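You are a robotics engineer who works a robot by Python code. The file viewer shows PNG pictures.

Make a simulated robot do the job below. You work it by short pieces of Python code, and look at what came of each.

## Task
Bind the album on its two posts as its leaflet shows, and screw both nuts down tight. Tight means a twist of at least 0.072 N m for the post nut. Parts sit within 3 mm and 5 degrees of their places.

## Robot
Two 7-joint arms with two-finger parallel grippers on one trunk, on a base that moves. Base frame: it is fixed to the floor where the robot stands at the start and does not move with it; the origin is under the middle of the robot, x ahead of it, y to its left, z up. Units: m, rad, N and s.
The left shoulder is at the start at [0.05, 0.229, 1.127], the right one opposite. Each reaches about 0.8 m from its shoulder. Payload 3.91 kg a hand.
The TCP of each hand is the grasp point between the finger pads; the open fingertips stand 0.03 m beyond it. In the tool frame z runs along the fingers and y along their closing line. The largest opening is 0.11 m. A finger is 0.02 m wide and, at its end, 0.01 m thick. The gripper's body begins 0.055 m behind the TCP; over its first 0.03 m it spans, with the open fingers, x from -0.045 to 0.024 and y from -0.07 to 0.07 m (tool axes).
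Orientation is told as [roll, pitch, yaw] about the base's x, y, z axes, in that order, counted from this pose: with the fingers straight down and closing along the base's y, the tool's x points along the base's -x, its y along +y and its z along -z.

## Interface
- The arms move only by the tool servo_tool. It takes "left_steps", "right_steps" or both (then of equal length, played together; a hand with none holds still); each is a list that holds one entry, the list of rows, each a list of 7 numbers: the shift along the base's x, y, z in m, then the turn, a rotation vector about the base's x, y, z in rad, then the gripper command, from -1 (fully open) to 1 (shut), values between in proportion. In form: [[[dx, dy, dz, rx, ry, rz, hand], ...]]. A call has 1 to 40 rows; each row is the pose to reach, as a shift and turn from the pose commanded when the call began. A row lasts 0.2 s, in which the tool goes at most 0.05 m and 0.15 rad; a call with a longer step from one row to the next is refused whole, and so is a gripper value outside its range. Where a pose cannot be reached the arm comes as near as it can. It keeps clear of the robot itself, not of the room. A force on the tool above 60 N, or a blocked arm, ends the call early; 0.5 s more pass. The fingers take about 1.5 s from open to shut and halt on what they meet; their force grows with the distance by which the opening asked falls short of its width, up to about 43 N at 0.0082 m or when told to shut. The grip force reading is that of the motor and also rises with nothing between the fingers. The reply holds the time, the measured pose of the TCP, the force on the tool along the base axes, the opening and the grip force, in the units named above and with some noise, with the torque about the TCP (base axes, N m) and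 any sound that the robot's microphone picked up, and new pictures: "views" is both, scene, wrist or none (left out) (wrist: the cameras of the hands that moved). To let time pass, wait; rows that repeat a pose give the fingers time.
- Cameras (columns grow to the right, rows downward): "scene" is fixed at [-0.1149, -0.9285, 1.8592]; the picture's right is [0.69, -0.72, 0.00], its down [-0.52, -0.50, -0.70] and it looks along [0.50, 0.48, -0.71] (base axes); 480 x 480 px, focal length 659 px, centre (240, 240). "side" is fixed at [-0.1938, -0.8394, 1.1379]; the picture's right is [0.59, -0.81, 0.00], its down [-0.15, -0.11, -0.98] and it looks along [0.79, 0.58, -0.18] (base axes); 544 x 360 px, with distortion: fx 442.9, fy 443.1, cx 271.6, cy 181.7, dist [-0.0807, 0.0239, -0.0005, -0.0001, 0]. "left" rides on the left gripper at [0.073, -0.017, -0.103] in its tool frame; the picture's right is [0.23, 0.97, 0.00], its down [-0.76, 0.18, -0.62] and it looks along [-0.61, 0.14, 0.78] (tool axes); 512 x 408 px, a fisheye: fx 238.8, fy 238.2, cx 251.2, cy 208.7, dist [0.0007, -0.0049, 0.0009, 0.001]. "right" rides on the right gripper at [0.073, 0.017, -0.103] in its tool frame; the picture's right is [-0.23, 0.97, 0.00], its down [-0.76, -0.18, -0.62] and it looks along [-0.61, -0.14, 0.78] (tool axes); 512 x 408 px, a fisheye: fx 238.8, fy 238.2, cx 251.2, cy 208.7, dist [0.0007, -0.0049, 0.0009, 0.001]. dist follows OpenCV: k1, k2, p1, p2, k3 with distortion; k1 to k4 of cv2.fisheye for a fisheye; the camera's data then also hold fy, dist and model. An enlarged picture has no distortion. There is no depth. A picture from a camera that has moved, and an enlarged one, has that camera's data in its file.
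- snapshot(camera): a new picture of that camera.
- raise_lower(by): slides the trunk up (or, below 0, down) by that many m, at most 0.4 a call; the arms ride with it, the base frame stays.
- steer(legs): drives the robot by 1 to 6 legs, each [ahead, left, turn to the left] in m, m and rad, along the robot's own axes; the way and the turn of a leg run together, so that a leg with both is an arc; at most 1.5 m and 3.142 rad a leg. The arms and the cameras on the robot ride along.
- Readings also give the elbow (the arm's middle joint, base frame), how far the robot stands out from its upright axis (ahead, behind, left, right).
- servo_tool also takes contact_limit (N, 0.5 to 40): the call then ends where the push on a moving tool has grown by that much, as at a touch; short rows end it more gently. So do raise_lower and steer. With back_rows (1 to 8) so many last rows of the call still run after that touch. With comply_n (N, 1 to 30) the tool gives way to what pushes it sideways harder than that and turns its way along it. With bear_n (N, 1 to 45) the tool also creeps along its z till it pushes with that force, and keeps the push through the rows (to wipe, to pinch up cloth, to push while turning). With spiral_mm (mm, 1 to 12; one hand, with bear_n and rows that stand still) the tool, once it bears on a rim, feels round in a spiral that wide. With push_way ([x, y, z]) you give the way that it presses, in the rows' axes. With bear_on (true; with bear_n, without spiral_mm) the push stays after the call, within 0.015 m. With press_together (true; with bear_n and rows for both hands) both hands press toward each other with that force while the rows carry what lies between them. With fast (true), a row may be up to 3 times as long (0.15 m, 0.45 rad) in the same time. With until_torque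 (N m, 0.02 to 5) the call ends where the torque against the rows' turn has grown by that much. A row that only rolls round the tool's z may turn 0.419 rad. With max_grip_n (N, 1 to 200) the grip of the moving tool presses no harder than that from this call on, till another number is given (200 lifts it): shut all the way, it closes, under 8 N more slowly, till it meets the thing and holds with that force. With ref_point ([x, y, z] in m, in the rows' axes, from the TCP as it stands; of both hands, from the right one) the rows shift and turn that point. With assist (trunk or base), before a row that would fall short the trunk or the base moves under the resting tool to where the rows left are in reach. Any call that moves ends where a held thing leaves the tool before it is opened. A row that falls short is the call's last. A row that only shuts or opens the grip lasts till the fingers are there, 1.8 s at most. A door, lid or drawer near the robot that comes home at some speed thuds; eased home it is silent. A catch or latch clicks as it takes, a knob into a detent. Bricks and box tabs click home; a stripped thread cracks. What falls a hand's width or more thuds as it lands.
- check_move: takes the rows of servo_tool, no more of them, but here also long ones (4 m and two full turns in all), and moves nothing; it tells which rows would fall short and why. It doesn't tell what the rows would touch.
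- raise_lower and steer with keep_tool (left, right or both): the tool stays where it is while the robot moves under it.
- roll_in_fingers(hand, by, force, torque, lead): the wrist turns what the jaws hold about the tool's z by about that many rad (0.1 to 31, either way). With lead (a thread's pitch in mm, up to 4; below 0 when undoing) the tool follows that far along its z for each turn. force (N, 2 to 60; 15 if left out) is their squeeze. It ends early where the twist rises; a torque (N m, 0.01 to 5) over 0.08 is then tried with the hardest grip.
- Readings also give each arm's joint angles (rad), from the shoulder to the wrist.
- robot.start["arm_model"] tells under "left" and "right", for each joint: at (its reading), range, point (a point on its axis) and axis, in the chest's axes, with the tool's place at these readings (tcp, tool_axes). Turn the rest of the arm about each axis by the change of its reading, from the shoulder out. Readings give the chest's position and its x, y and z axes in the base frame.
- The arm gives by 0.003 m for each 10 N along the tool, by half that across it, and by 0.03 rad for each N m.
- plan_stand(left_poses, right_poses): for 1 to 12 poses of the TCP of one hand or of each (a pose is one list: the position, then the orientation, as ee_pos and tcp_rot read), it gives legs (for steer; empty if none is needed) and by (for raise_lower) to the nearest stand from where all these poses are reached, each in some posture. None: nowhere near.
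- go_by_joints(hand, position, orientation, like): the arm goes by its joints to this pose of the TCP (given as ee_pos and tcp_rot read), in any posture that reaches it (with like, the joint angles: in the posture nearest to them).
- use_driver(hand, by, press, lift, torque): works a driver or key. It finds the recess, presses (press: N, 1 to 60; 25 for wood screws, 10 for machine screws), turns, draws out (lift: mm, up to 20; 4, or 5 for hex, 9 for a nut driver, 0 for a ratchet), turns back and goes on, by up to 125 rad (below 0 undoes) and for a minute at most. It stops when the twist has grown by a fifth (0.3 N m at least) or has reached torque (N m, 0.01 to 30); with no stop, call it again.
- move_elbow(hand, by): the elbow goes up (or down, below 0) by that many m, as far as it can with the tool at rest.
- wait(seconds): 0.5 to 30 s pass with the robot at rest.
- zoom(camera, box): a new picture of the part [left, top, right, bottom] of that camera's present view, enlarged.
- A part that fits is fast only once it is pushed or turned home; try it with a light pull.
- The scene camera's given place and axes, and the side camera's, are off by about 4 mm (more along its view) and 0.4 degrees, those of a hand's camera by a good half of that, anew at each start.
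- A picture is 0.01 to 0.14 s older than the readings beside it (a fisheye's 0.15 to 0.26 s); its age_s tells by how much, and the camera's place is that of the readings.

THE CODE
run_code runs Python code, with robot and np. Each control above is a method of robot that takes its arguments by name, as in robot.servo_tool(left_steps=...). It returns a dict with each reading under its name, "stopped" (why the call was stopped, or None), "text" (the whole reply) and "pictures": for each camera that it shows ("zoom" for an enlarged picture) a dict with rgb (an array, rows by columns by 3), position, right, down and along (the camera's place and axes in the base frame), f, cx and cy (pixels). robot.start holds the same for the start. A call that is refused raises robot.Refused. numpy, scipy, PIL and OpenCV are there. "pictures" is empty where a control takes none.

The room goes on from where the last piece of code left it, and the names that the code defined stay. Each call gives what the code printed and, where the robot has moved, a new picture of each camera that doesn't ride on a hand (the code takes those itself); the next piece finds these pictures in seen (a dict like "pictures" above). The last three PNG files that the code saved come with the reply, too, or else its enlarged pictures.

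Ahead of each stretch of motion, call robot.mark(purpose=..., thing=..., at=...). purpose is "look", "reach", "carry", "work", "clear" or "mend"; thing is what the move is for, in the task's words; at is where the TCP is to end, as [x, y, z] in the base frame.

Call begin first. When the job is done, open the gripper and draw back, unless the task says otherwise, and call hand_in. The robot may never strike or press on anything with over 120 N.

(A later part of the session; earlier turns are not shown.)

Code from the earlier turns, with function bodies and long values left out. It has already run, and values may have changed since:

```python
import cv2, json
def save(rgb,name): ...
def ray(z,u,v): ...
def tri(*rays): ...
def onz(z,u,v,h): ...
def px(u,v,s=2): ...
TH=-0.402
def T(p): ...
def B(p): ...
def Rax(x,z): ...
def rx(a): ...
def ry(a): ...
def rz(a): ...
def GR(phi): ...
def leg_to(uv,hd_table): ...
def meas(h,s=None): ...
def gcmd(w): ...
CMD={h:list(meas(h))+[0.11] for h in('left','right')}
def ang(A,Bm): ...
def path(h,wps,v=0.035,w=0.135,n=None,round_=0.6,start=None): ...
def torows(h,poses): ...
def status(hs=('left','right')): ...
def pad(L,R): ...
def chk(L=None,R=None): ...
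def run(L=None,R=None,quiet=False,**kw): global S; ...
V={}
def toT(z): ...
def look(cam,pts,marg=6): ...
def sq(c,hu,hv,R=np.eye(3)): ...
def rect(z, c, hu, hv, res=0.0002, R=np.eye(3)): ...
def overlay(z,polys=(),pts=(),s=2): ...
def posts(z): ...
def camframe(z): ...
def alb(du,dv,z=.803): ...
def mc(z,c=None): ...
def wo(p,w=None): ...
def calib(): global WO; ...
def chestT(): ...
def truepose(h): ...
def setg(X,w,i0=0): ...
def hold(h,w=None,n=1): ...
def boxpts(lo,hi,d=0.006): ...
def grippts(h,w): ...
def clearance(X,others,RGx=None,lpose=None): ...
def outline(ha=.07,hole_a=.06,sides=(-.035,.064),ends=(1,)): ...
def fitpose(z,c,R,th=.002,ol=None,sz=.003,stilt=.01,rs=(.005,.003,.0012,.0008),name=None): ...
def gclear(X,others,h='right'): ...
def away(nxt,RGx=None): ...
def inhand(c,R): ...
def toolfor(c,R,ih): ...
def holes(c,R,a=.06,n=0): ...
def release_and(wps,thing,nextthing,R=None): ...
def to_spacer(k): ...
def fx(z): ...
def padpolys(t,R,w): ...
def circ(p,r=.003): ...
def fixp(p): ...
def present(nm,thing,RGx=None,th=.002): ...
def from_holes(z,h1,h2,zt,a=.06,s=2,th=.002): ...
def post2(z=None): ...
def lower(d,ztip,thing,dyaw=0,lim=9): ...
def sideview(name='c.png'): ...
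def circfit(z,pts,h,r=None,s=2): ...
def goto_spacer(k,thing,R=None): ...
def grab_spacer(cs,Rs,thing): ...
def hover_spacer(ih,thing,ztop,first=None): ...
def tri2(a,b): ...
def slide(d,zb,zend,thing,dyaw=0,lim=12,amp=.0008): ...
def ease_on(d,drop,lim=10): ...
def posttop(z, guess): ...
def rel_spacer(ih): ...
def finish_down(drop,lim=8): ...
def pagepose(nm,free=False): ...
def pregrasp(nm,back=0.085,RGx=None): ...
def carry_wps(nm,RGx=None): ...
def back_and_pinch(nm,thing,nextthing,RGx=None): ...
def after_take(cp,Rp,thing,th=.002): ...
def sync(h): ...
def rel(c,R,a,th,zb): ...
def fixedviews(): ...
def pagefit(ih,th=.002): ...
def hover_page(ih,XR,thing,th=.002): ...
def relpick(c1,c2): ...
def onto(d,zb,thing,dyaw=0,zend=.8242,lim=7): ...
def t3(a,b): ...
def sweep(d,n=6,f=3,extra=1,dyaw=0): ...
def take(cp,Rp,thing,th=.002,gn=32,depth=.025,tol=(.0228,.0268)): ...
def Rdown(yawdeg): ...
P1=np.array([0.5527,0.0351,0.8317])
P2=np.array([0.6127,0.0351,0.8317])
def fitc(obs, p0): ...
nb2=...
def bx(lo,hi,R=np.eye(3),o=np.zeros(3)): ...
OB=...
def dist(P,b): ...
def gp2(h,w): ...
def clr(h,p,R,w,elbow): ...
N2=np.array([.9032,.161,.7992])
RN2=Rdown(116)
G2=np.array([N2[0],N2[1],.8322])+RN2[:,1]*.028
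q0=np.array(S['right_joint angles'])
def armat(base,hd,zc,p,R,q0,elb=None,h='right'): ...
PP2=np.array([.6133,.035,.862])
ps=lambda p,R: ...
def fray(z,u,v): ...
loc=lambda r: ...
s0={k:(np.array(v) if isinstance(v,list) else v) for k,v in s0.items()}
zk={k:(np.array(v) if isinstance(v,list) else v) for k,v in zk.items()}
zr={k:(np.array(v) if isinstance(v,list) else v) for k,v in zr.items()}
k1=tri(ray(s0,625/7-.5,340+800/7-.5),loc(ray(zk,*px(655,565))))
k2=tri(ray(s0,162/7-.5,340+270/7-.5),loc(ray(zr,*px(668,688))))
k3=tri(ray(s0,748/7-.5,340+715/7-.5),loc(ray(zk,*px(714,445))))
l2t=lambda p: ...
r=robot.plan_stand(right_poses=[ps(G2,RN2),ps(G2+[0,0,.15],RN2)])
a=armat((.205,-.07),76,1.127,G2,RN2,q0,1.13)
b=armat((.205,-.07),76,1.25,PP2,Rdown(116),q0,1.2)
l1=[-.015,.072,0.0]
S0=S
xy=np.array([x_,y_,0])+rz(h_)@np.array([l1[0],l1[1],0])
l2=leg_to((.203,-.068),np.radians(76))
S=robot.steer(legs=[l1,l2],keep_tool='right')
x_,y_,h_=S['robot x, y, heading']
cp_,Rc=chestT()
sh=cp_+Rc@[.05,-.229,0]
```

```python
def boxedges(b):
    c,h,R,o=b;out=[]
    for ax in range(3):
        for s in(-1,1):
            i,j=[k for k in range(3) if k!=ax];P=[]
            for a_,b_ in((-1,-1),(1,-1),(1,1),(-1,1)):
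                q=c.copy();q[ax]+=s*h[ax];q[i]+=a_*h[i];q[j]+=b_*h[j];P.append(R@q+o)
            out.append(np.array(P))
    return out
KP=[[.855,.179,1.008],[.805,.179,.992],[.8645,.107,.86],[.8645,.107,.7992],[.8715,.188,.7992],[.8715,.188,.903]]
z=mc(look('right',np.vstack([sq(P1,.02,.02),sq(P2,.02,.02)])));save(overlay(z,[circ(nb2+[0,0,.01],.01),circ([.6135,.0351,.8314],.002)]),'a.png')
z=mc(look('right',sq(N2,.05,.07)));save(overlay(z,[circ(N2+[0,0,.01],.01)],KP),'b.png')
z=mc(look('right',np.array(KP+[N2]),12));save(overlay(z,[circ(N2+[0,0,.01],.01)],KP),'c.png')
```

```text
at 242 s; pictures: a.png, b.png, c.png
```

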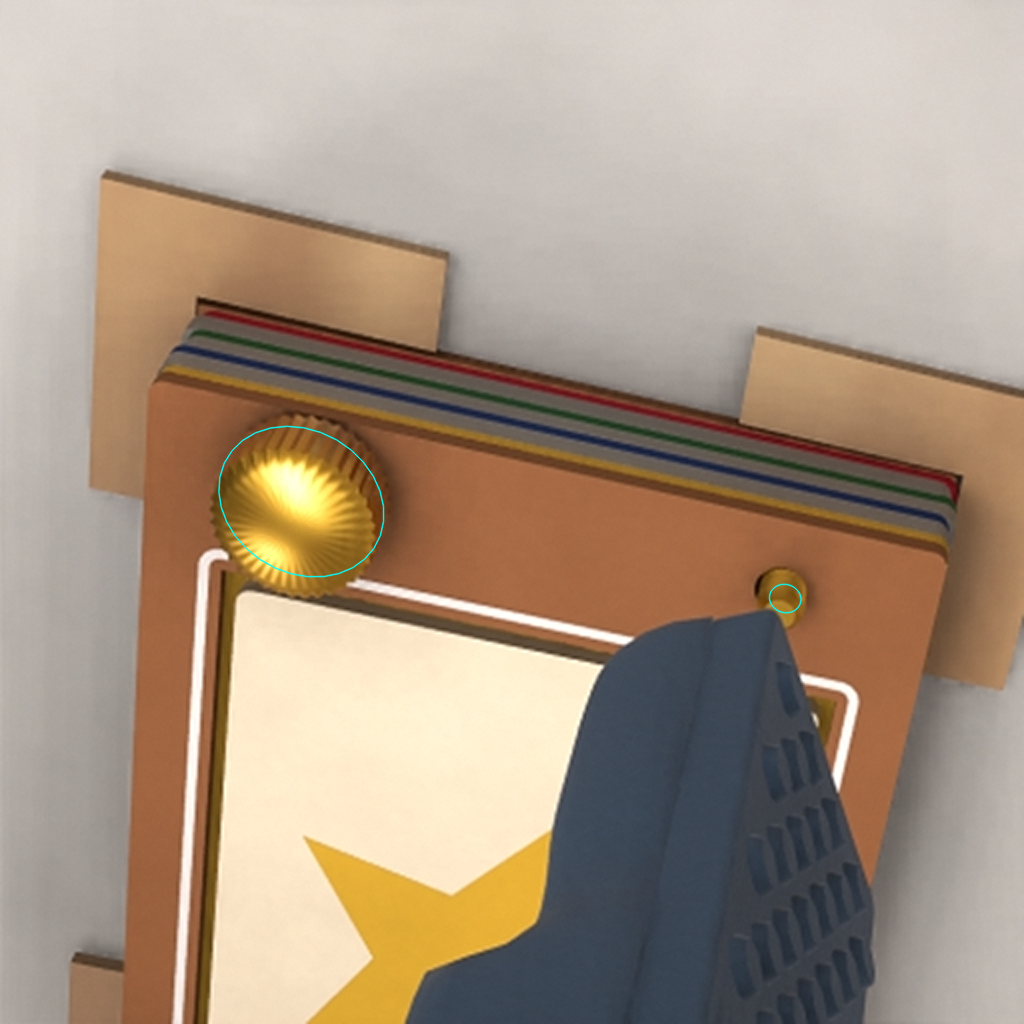

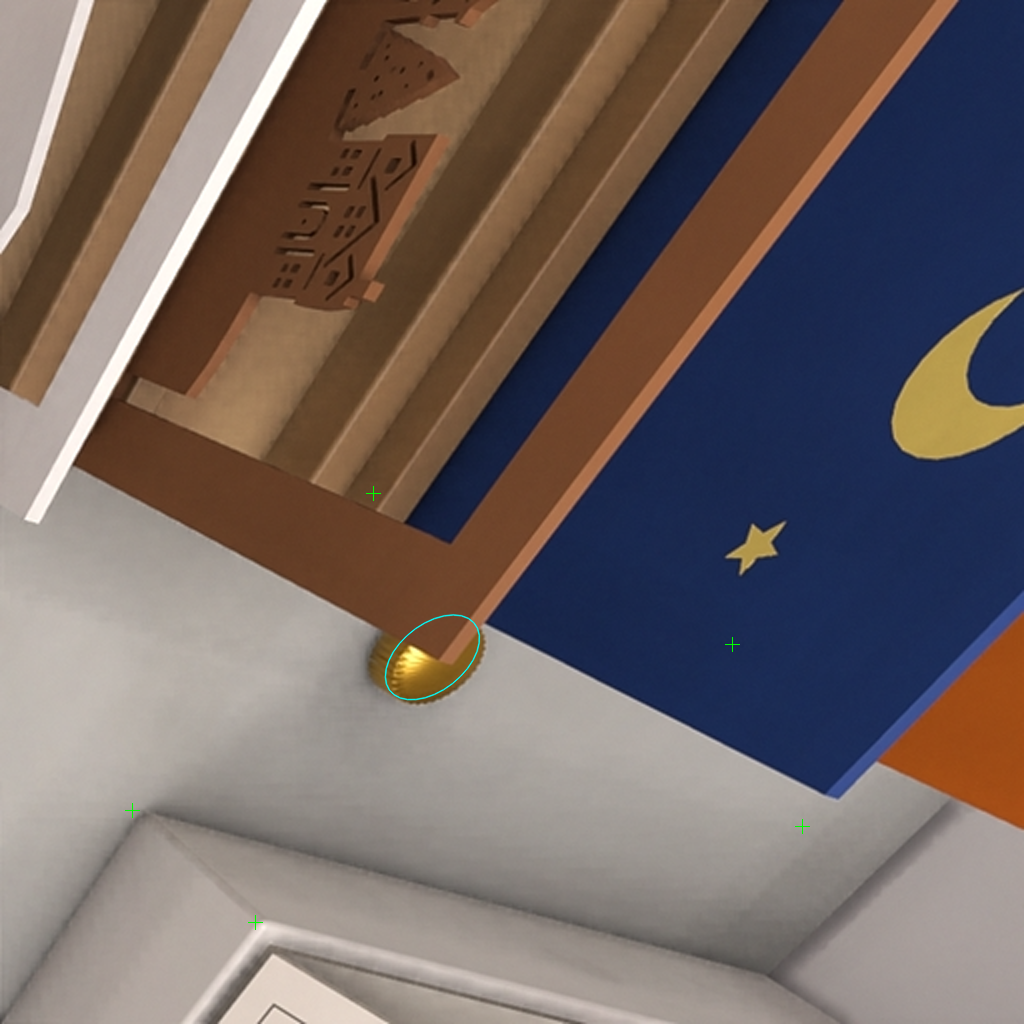

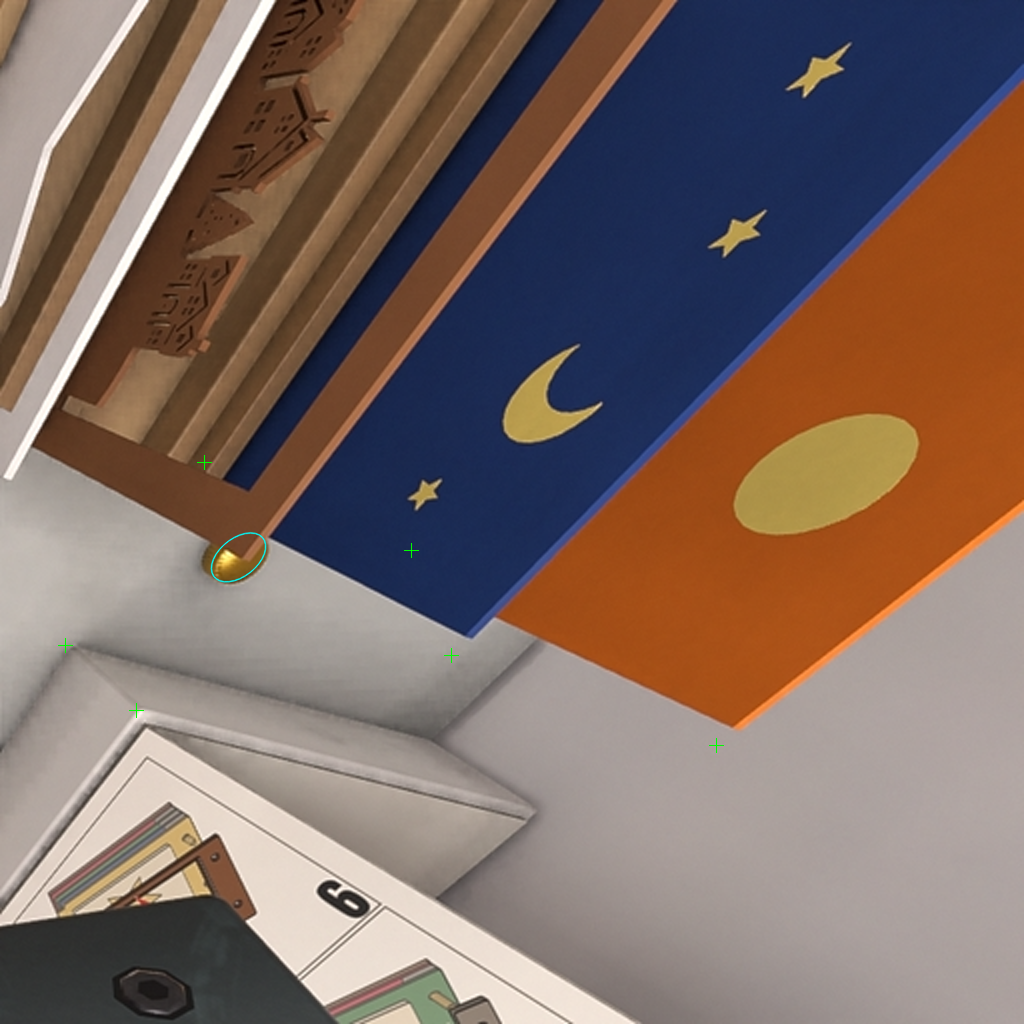

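```python
V['far']=z
HV=np.array([G2[0],G2[1],.96])
X=path('right',[([.85,.135,1.05],RN2,.07),([G2[0],G2[1]-.003,1.02],RN2,.086),(HV,RN2,.086,.6)],v=.032)
X=X+[X[-1]]*2
bs=T([x_,y_,0]);hd_=np.degrees(h_-TH);qq=np.array(S['right_joint angles'])
def pathclr(X,elb=1.13,zc=1.128):
    out=[]
    for p,R,w in X:
        a=armat(bs,hd_,zc,p,R,qq,elb);c=clr('right',p,R,round(max(w,.02),2),a[3][3]);k=min(c,key=c.get);out.append((k,round(c[k]*1e3)))
    return out
pc=pathclr(X);print(pc)
if 'every row' in chk(None,X) and min(c for _,c in pc)>11:
    robot.mark(purpose='reach',thing='second post nut',at=list(B(G2)))
    run(None,X);print(truepose('right')[0],T(S['right_elbow']))
    b=robot.snapshot(camera='right')['pictures']['right'];save(cv2.resize(b['rgb'],None,fx=2,fy=2),'a.png')
    z=mc(look('right',sq(N2,.05,.06)));V['n2r']=z;save(overlay(z,[circ(N2+[0,0,.01],.01)],KP),'b.png')
    zd=fx(look('side',np.vstack([sq(N2,.1,.06),sq(N2+[0,0,.3],.1,.06)])));save(overlay(zd),'c.png')
```

```text
[('others', 64), ('others', 64), ('brown', 62), ('brown', 49), ('blue', 38), ('blue', 34), ('orange', 21), ('orange', 27), ('orange', 42), ('orange', 28), ('orange', 27), ('orange', 26), ('orange', 25), ('orange', 18), ('orange', 14), ('orange', 14), ('orange', 14)]
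check: 17 every row is in reach
left p [0.0237 0.2868 0.9709] dp mm [-0.2  0.2  1.2] dR [-0.001 -0.     0.001] F [0.6 0.5 0.4] M [0.   0.02 0.01] w 0.0357 0.0 q [1.033, 1.199, -0.838, 2.393, -1.522, 1.859, -0.382]
right p [0.9266 0.1728 0.9619] dp mm [-1.7 -0.4  1.9] dR [-0.003  0.001  0.001] F [-0.1  0.4 -0.3] M [-0.03  0.01  0.02] w 0.0863 0.0 q [1.689, 1.354, -1.639, 1.021, -1.576, 1.627, -1.031]
t 245.4 stopped None chest [0.1583, -0.1443, 1.1257] ["right joints allow a turn about the tool's z of: [4.014, -1.92]", 'stops so far: 1']
[0.9272 0.1719 0.9605] [ 0.7505 -0.0693  1.1379]
at 245 s; pictures: scene, side, a.png, b.png, c.png
```

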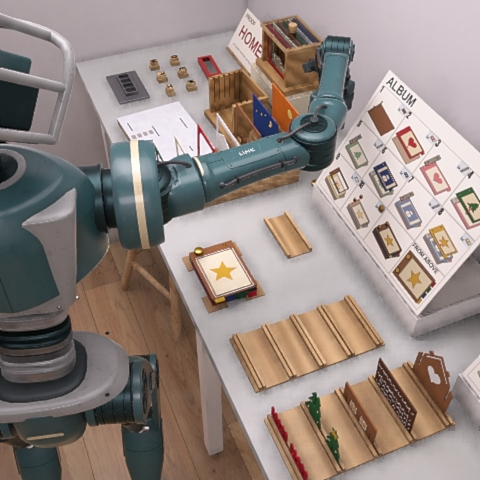

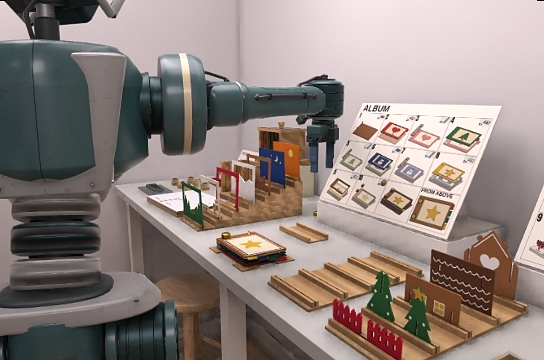

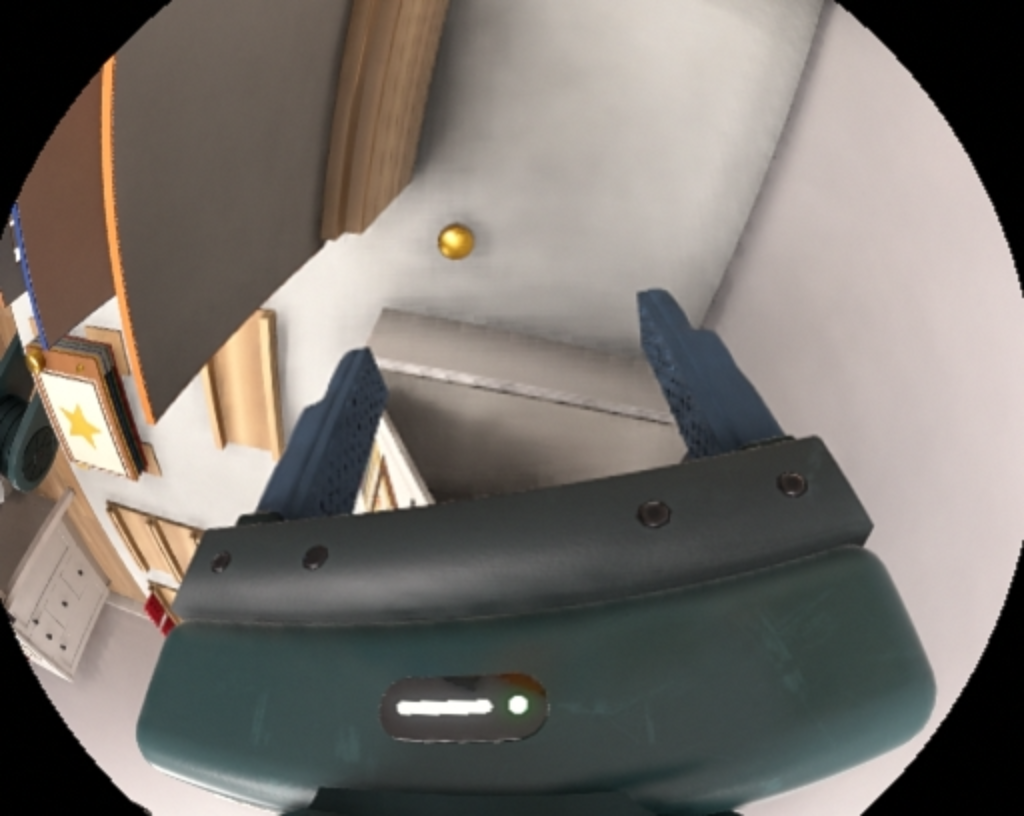

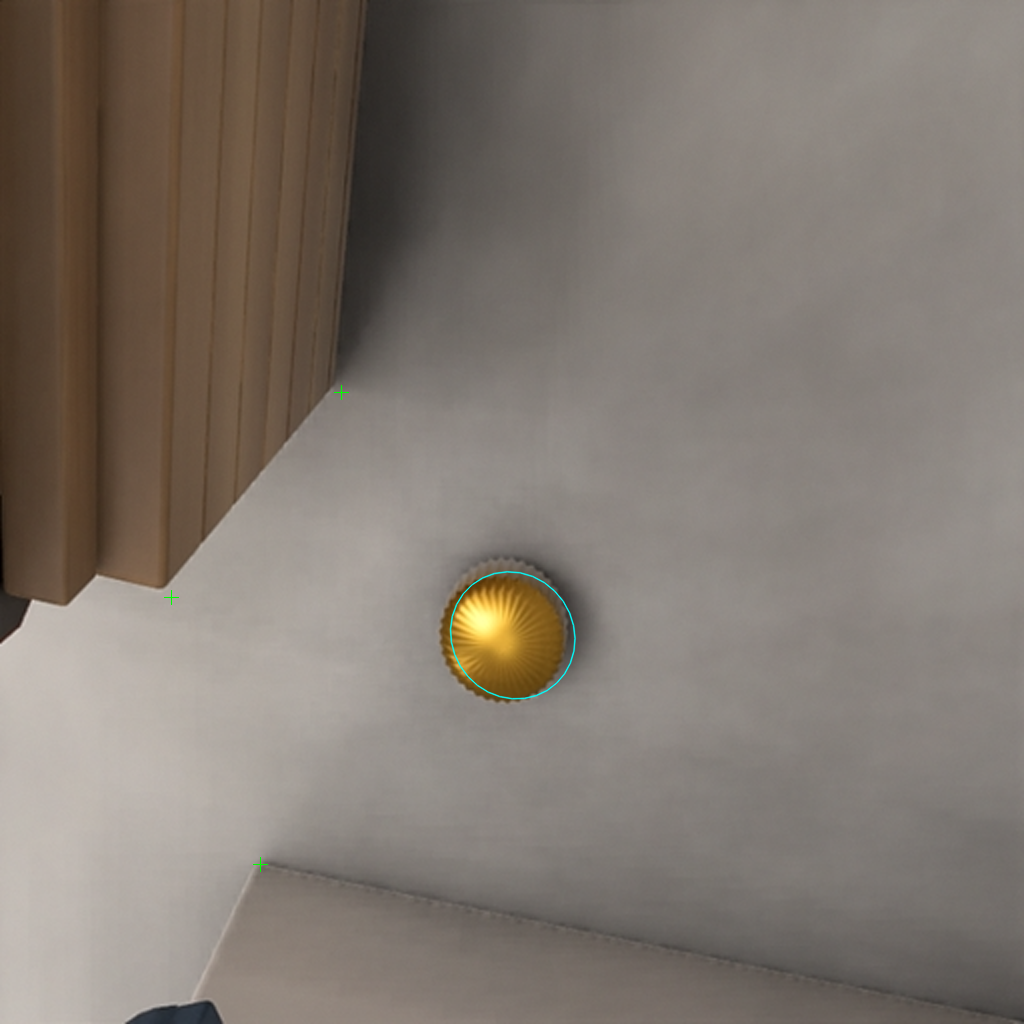

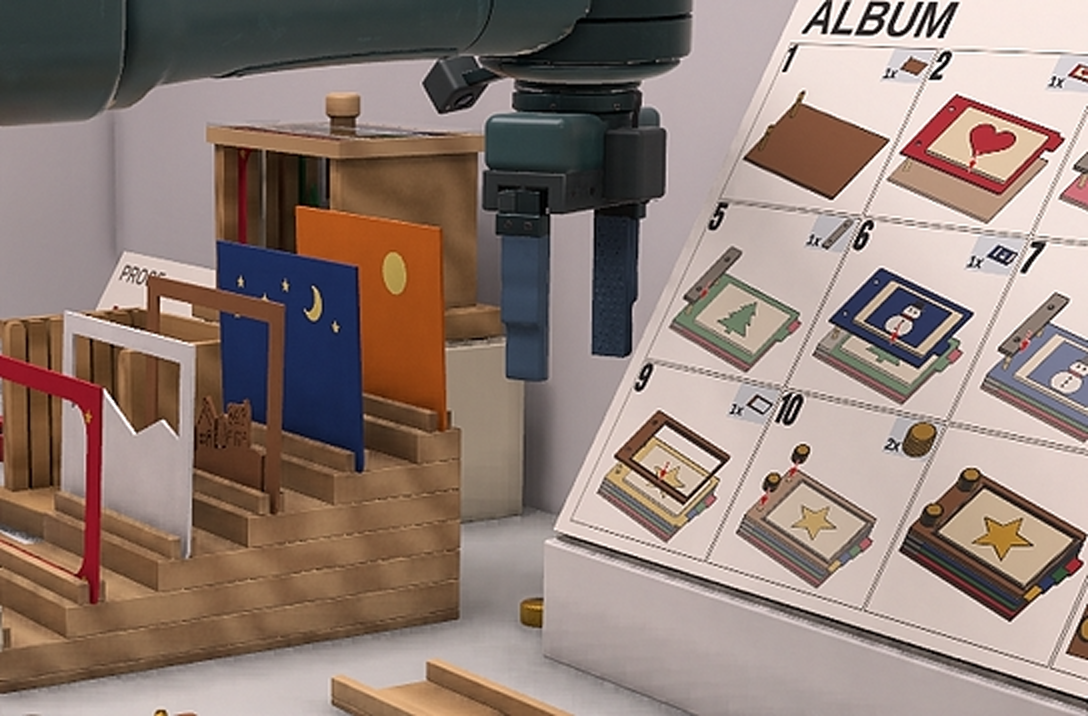

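```python
z=V['n2r'];n2=onz(z,*px(503,638),.8092);print(n2)
up=np.array([0,0,.129]);wr=np.array([.927,.172,1.15])
polys=[np.array([[.858,.182,.905],[.858,.182,1.008],[.858,.33,1.008],[.858,.33,.905]])+up,np.array([[.808,.182,.89],[.808,.182,.992],[.808,.33,.992],[.808,.33,.89]])+up,
 np.array([[.868,.105,.864],[1.02,.105,1.12],[1.02,0,1.12],[.868,0,.864]])+up]
for cam,nm in(('scene','a.png'),('side','b.png')):
    zz=fx(look(cam,np.vstack([sq(wr+[-.03,0,.05],.1,.07),sq(wr-[.03,0,.15],.1,.07)])));V['w'+cam]=zz;save(overlay(zz,polys,[wr]),nm)
zz=mc(look('right',np.array([[.855,.18,1.008],[.855,.18,.9],[.855,.27,1.008],[.87,.27,.9]]),10));V['or']=zz;save(overlay(zz,[polys[0]-up]),'c.png')
print(zz['position'])
```

```text
[0.9018 0.1604 0.8092]
[0.91   0.2456 1.0661]
at 245 s; pictures: a.png, b.png, c.png
```

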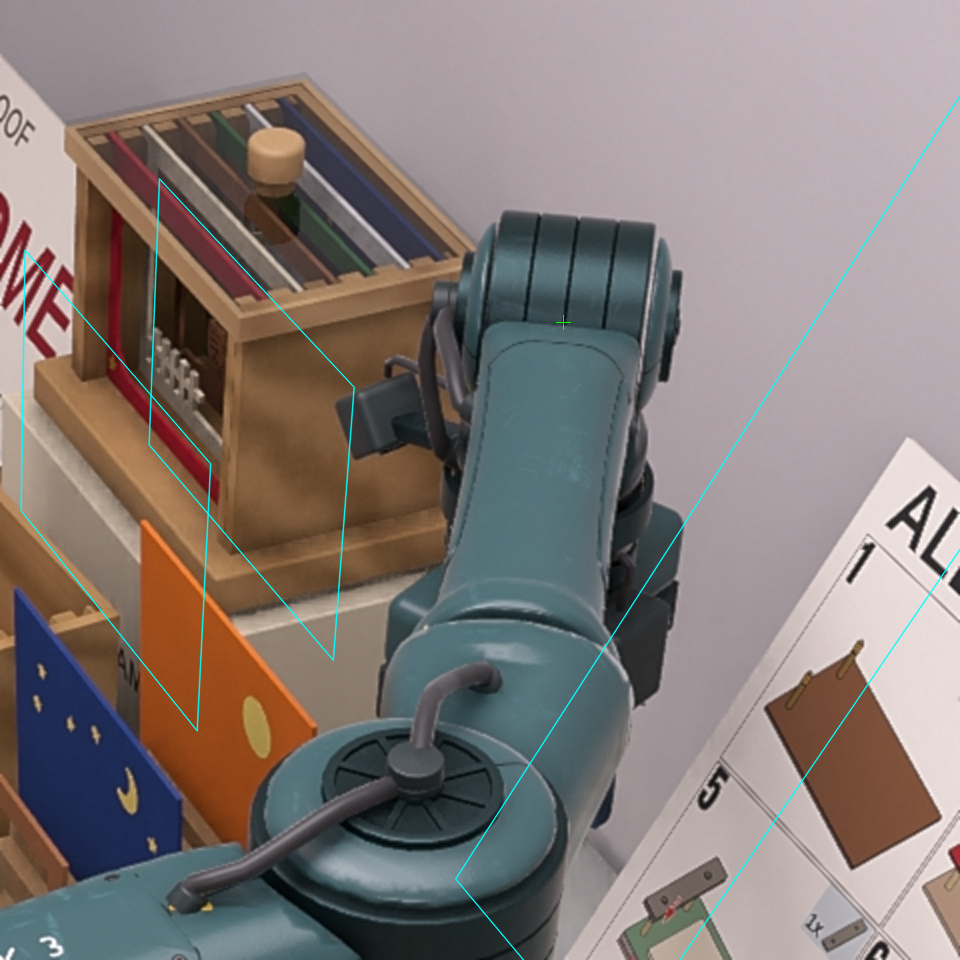

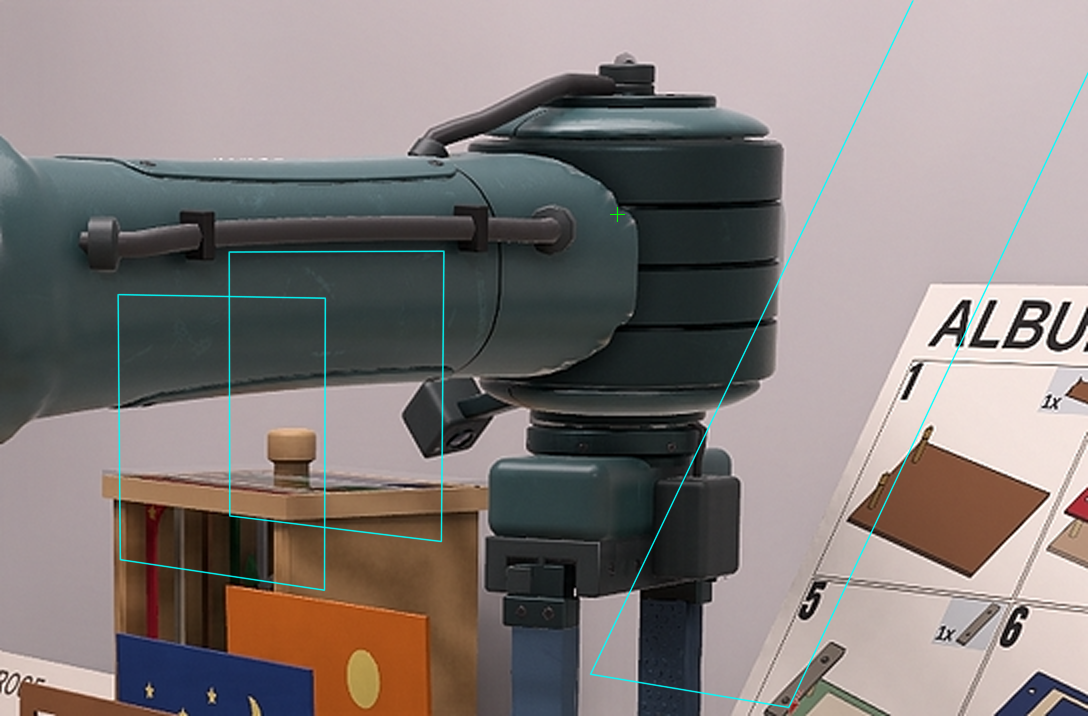

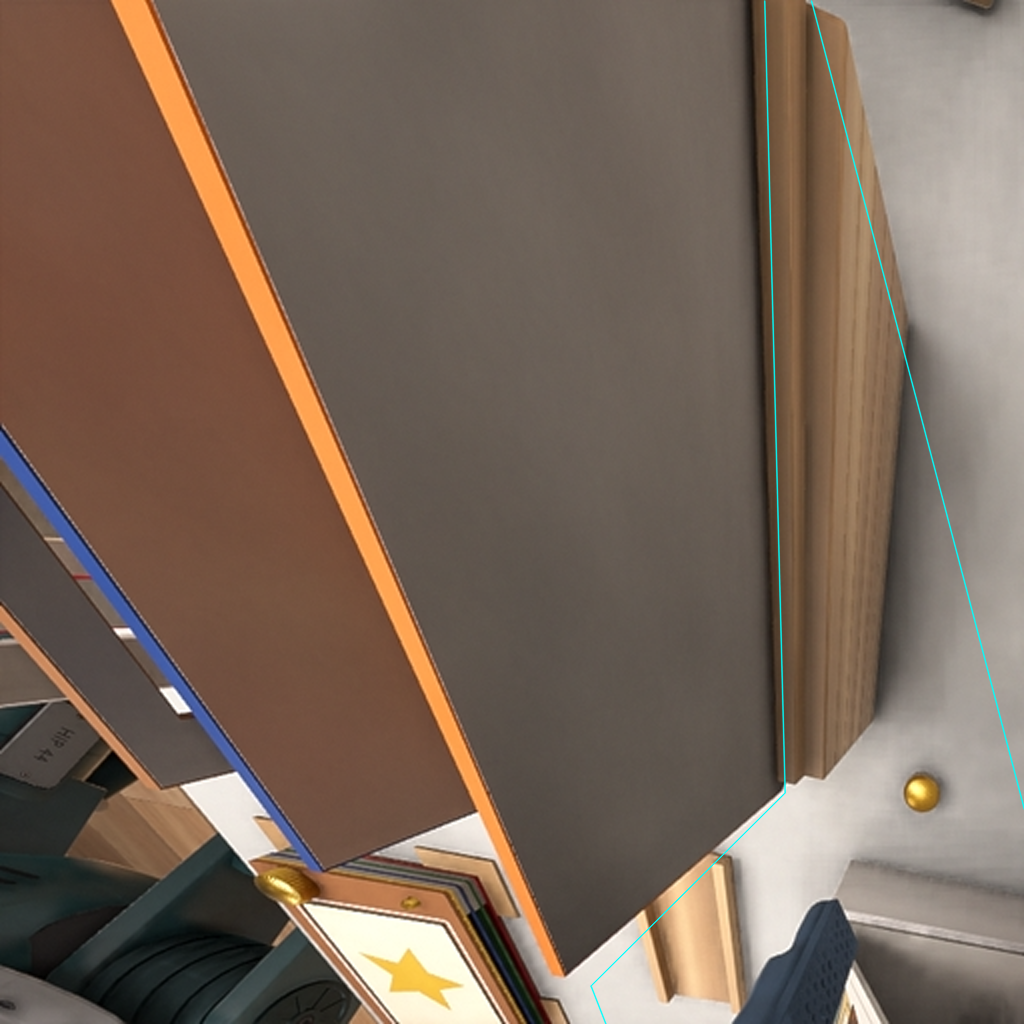

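```python
sync('right');p0=CMD['right'][0].copy()
G2=np.array([n2[0],n2[1],.8322])+RN2[:,1]*.028;print(p0,G2)
X=path('right',[(G2+[0,0,.017],RN2,.086)],v=.014);X=X+[X[-1]]*2
if 'every row' in chk(None,X):
    run(None,X);print(truepose('right')[0],T(S['right_elbow']))
    z=mc(look('right',sq(N2,.035,.035)));V['n2r2']=z;t,R=truepose('right');save(overlay(z,[circ(n2,.01)]+list(padpolys(t,R,S['right_grip_width']))),'b.png')
    zd=fx(look('side',np.vstack([sq(N2,.1,.06),sq(N2+[0,0,.25],.1,.06)])));save(overlay(zd),'c.png')
    zd=fx(look('side',np.vstack([sq(N2,.03,.02),sq(N2+[-.01,0,.04],.03,.02)])));V['n2d']=zd;save(overlay(zd,[circ(n2,.01)]+list(padpolys(t,R,S['right_grip_width']))),'a.png')
```

```text
[0.9269 0.1724 0.9612] [0.9269 0.1727 0.8322]
check: 12 every row is in reach
left p [0.0236 0.2868 0.9709] dp mm [-0.3  0.2  1.2] dR [-0.001 -0.     0.001] F [-0.2 -0.4 -1.2] M [-0.02 -0.01 -0.01] w 0.0357 0.2 q [1.033, 1.199, -0.838, 2.393, -1.522, 1.859, -0.382]
right p [0.9286 0.1729 0.8488] dp mm [ 1.6  0.2 -0.4] dR [-0.004  0.     0.001] F [ 0.6  0.2 -1.3] M [-0.03  0.01 -0.02] w 0.0863 0.1 q [1.412, 1.309, -1.691, 0.956, -1.445, 1.328, -1.063]
t 247.9 stopped None chest [0.1582, -0.1443, 1.1257] ["right joints allow a turn about the tool's z of: [4.014, -1.92]", 'stops so far: 1']
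[0.9303 0.1736 0.8471] [ 0.7452 -0.0518  1.1126]
at 248 s; pictures: scene, side, b.png, c.png, a.png
```

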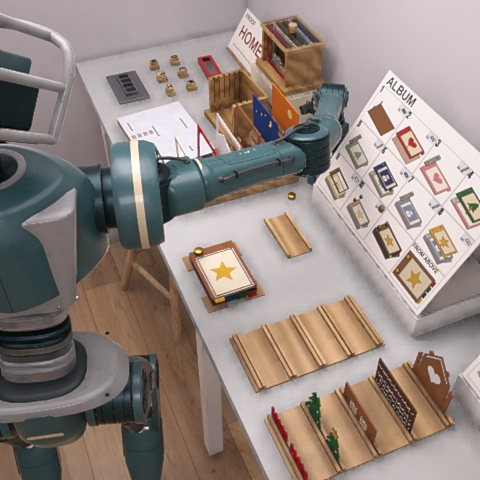

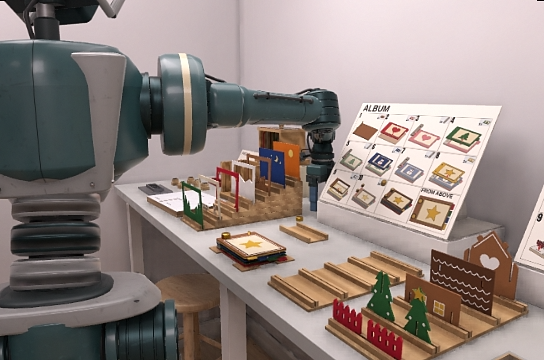

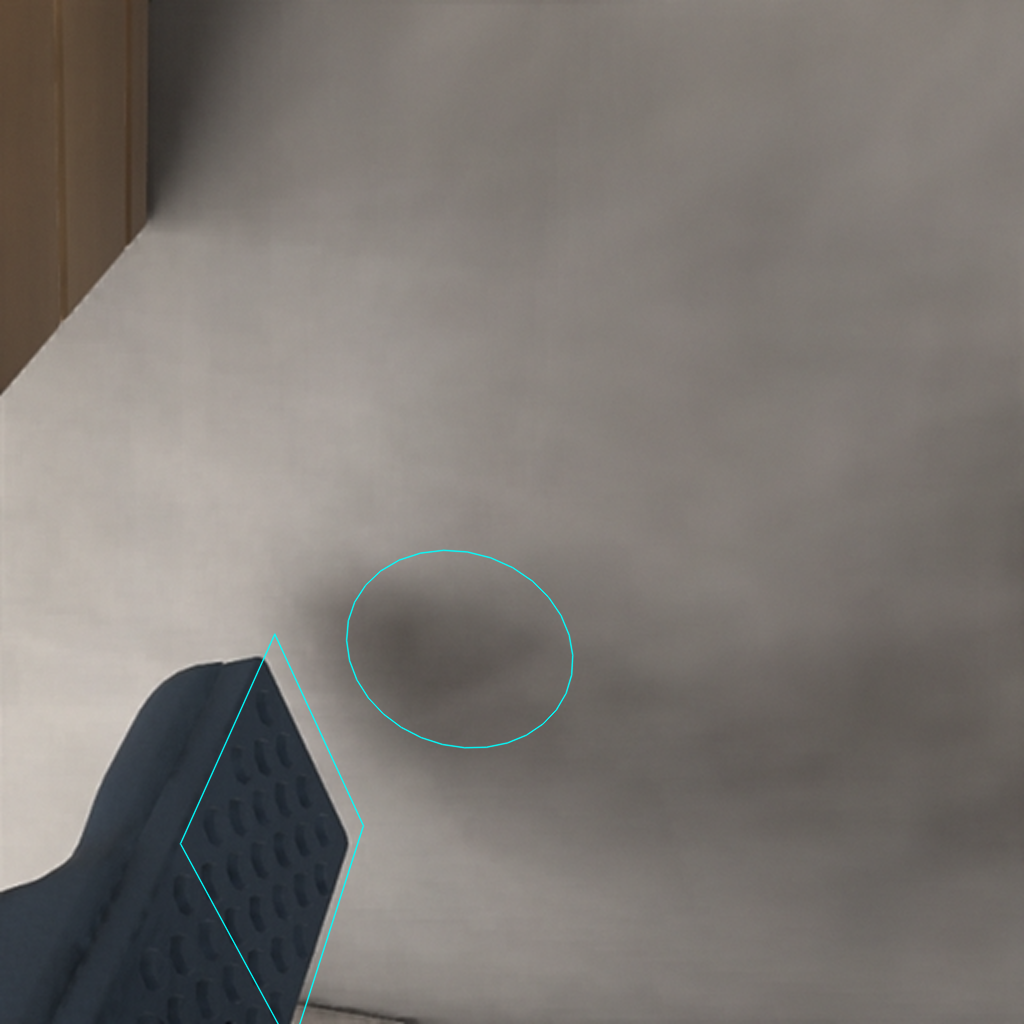

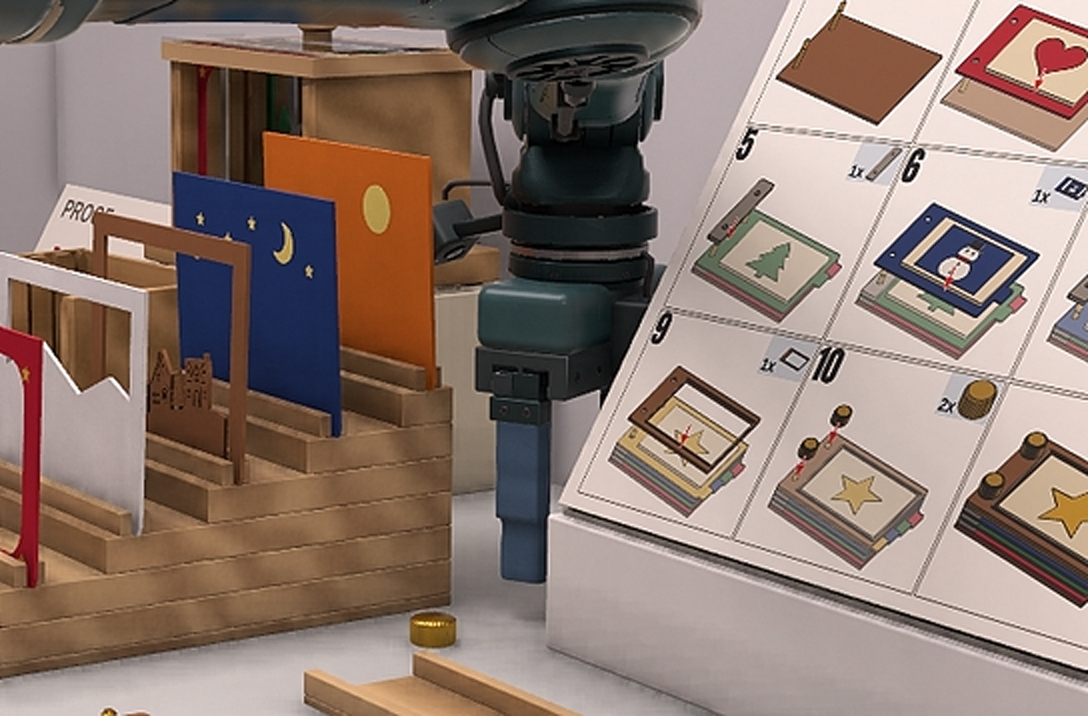

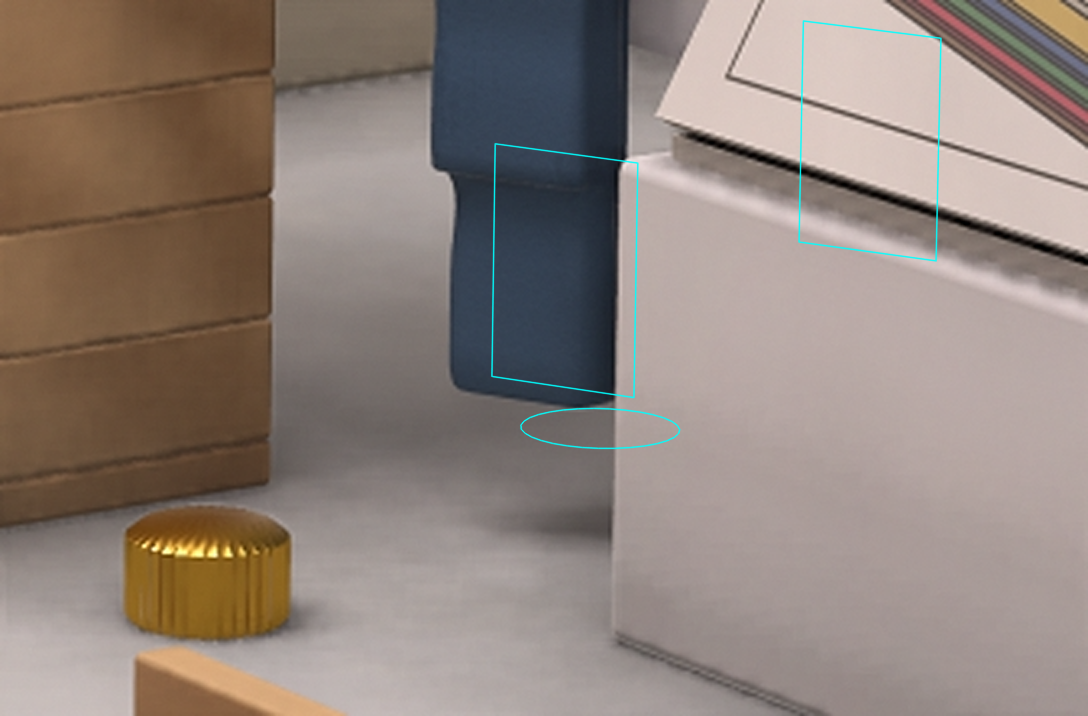

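```python
print([l for l in S['text'].split('\n') if not l.startswith(('left_','right_','chest'))])
g=onz(V['n2d'],*px(208,537),.8092);print(g)
V['fs']=fx(look('scene',sq(g,.03,.03)));V['fd']=fx(look('side',np.vstack([sq(g+[0,0,.01],.03,.02),sq(g-[0,0,.015],.03,.02)])))
save(overlay(V['fs'],[circ(g,.01)]),'a.png');save(overlay(V['fd'],[circ(g,.01)]),'b.png')
b=robot.snapshot(camera='right')['pictures']['right'];save(cv2.resize(b['rgb'],None,fx=2,fy=2),'c.png')
```

```text
['time: 247.9', "right joints allow a turn about the tool's z of: [4.014, -1.92]", 'trunk travel left (down, up): [-0.347, 0.156]', 'robot x, y, heading: [0.1598, -0.1479, 0.926]', 'stands out: [0.506, 0.295, 0.58, 0.704]', 'stops so far: 1']
[0.8299 0.1431 0.8092]
at 248 s; pictures: a.png, b.png, c.png
```

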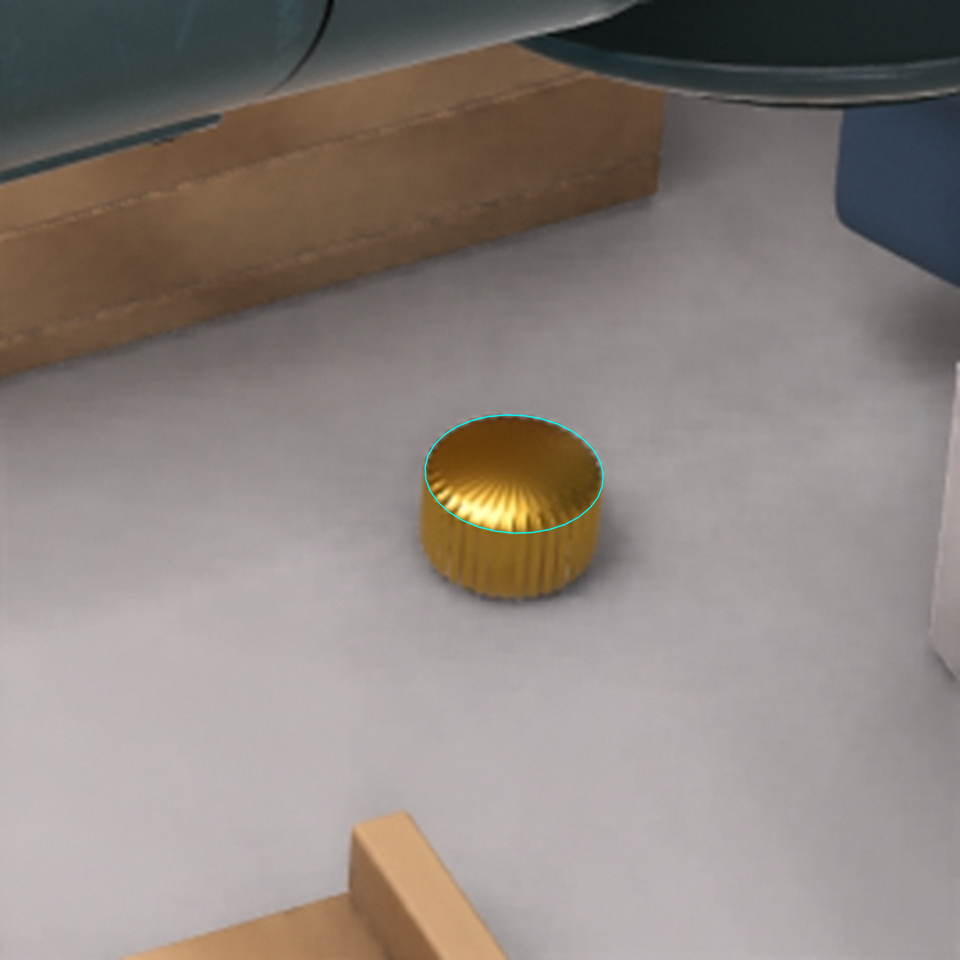

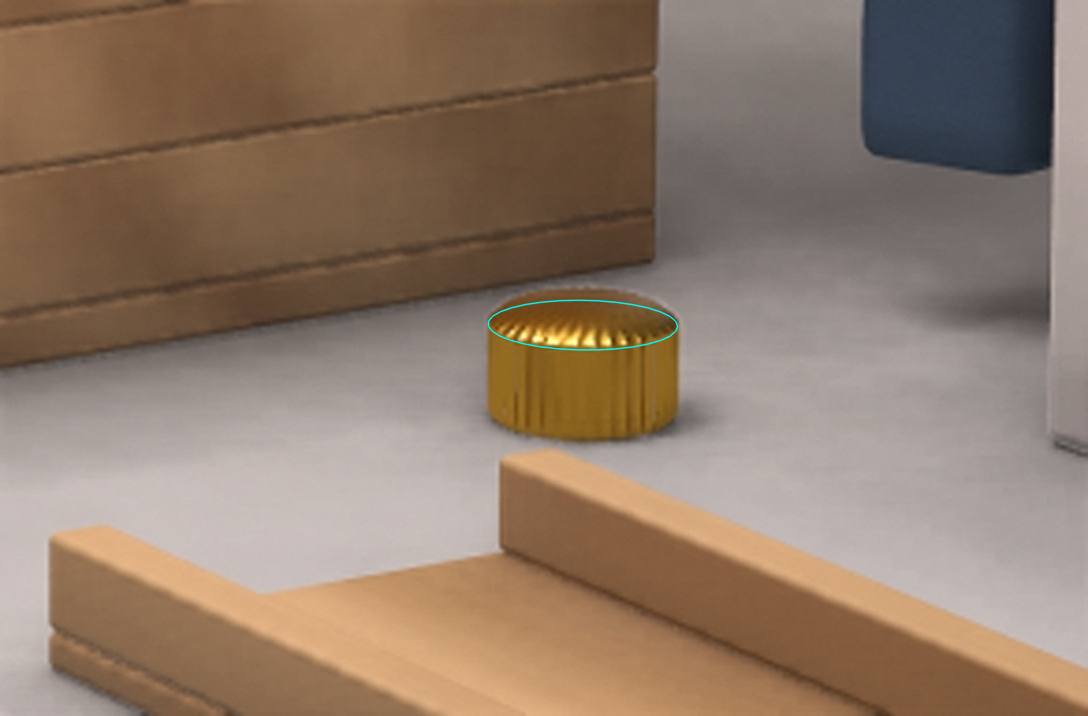

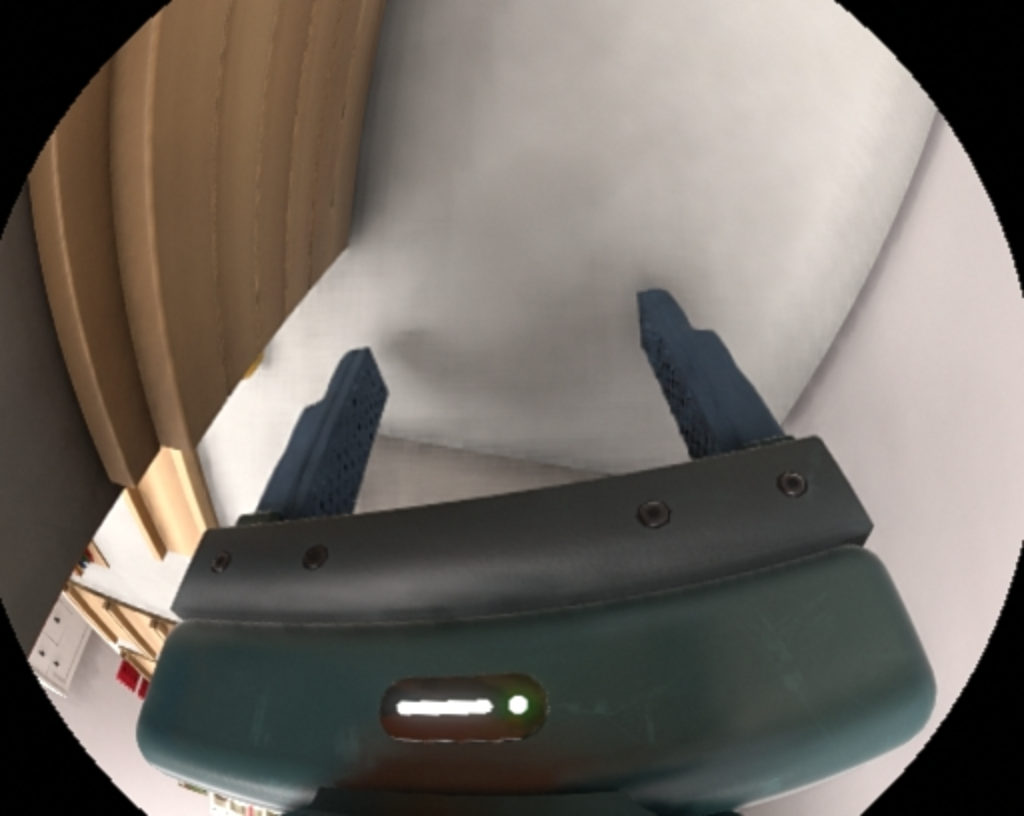

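```python
N2b=np.array([.8297,.143,.7992])
OB.update({'orange':bx([.850,.181,.9],[.856,.35,1.009]),'blue':bx([.802,.181,.88],[.808,.35,.993]),'brown':bx([.753,.181,.86],[.762,.35,.976]),
  'stairs':bx([.82,.188,.79],[.8715,.34,.912]),'stairs2':bx([.77,.188,.79],[.82,.34,.896]),'stairs3':bx([.53,.188,.79],[.77,.34,.88]),'rails':bx([.725,-.04,.79],[.795,.1,.815])})
res_=[]
for yaw in range(-130,231,10):
  for off in(-.035,-.03,-.025,-.02,-.01,0,.01,.02,.025,.03,.035):
    R=Rdown(yaw);p=np.array([N2b[0],N2b[1],.8322])+R[:,1]*off;w=round(.03+2*abs(off),3)
    if p[1]>.15: continue
    c=clr('right',p,R,w,np.array([.74,-.16,1.12]));k=min(c,key=c.get);res_.append((round(float(c[k])*1e3,1),yaw,off,{a:round(b*1e3) for a,b in c.items() if b<.02}))
for r_ in sorted(res_,key=lambda x:-x[0])[:16]:print(r_)
print(onz(V['fs'],*px(355,822),.813),onz(V['fs'],*px(405,812),.813),tri(ray(V['fs'],*px(405,812)),ray(V['fd'],*px(552,449))))
```

```text
(8.2, 170, -0.03, {'orange': 15, 'blue': 8, 'brown': 18, 'others': 18, 'stairs': 13, 'leaf': 11, 'stairs2': 14, 'rails': 9})
(7.6, 170, -0.035, {'orange': 17, 'blue': 13, 'stairs': 13, 'leaf': 11, 'stairs2': 14, 'rails': 8})
(5.8, 180, -0.035, {'orange': 17, 'blue': 13, 'stairs': 15, 'leaf': 6, 'stairs2': 15})
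(5.8, 180, -0.03, {'orange': 12, 'blue': 12, 'stairs': 15, 'leaf': 6, 'stairs2': 15})
(5.8, 180, -0.025, {'orange': 7, 'blue': 7, 'stairs': 14, 'leaf': 6, 'stairs2': 14})
(4.0, 170, -0.025, {'orange': 10, 'blue': 4, 'brown': 13, 'others': 15, 'stairs': 12, 'leaf': 11, 'stairs2': 10, 'rails': 10})
(3.3, 170, -0.02, {'orange': 5, 'blue': 3, 'brown': 8, 'others': 14, 'stairs': 7, 'leaf': 11, 'stairs2': 5, 'rails': 12})
(3.3, 190, -0.025, {'orange': 3, 'blue': 10, 'stairs': 10, 'lbox': 9, 'leaf': 5, 'stairs2': 15})
(2.0, 180, -0.02, {'orange': 2, 'blue': 2, 'stairs': 9, 'leaf': 6, 'stairs2': 9})
(1.9, 190, -0.02, {'orange': 2, 'blue': 6, 'stairs': 5, 'lbox': 11, 'leaf': 10, 'stairs2': 10})
(1.5, 90, 0.035, {'orange': 3, 'blue': 13, 'stairs': 11, 'leaf': 1})
(1.2, -70, 0.03, {'orange': 7, 'blue': 1, 'brown': 14, 'stairs': 13, 'stairs2': 7, 'rails': 4})
(0.8, -70, 0.035, {'orange': 12, 'blue': 6, 'brown': 13, 'stairs': 14, 'stairs2': 8, 'rails': 1})
(0.2, -60, 0.02, {'orange': 2, 'blue': 0, 'stairs': 5, 'stairs2': 7, 'rails': 1})
(-0.1, -80, 0.03, {'orange': 9, 'blue': 0, 'brown': 14, 'stairs': 12, 'stairs2': 2, 'stairs3': 16, 'rails': 16})
(-0.3, 90, -0.02, {'orange': 4, 'blue': 0, 'brown': 13, 'stairs': 11, 'leaf': 17})
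[0.7868 0.0944 0.813 ] [0.7925 0.0937 0.813 ] (array([0.7925, 0.0937, 0.813 ]), array([0.0001, 0.0001]))
at 248 s; pictures: none, as the robot has not moved
```

```python
OB['rails']=bx([.725,-.04,.79],[.793,.095,.814])
RN3=Rdown(170);G3=np.array([N2b[0],N2b[1],.8322])-RN3[:,1]*.033;print(G3)
sync('right');p0=CMD['right'][0].copy()
X=path('right',[([p0[0],p0[1],.975],RN2,.086),([.88,.135,.99],Rdown(135),.09),([G3[0],G3[1]-.004,.975],RN3,.096),(G3+[0,-.001,.06],RN3,.096),(G3+[0,0,.022],RN3,.096,.5)],v=.024)
X=X+[X[-1]]*2
qq=np.array(S['right_joint angles']);pc=pathclr(X,1.12);print(pc)
if 'every row' in chk(None,X) and min(c for _,c in pc)>=10:
    robot.mark(purpose='mend',thing='second post nut',at=list(B(G3)))
    run(None,X);t,R=truepose('right');print(t,T(S['right_elbow']))
    def pickviews(N):
        t,R=truepose('right');top=[circ(N+[0,0,.01],.01)];pp_=list(padpolys(t,R,S['right_grip_width']))
        z=mc(look('right',sq(N,.03,.03)));V['n2r2']=z;save(overlay(z,top+pp_),'b.png')
        zd=fx(look('side',np.vstack([sq(N,.1,.06),sq(N+[0,0,.25],.1,.06)])));save(overlay(zd),'c.png')
        zd=fx(look('scene',np.vstack([sq(N,.06,.06),sq(N+[0,-.03,.1],.06,.04)])));V['n2s']=zd;save(overlay(zd,top+pp_),'a.png')
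    pickviews(N2b)
```

```text
[0.824  0.1105 0.8322]
[('stairs', 14), ('orange', 16), ('orange', 16), ('orange', 16), ('orange', 16), ('orange', 18), ('leaf', 29), ('leaf', 31), ('leaf', 41), ('orange', 37), ('orange', 22), ('orange', 8), ('orange', 9), ('orange', 12), ('orange', 12), ('orange', 11), ('orange', 11), ('orange', 10), ('orange', 10), ('orange', 9), ('orange', 9), ('orange', 9), ('orange', 9), ('orange', 9)]
check: 24 every row is in reach
at 248 s; pictures: scene, side, 606_zoom.png
```

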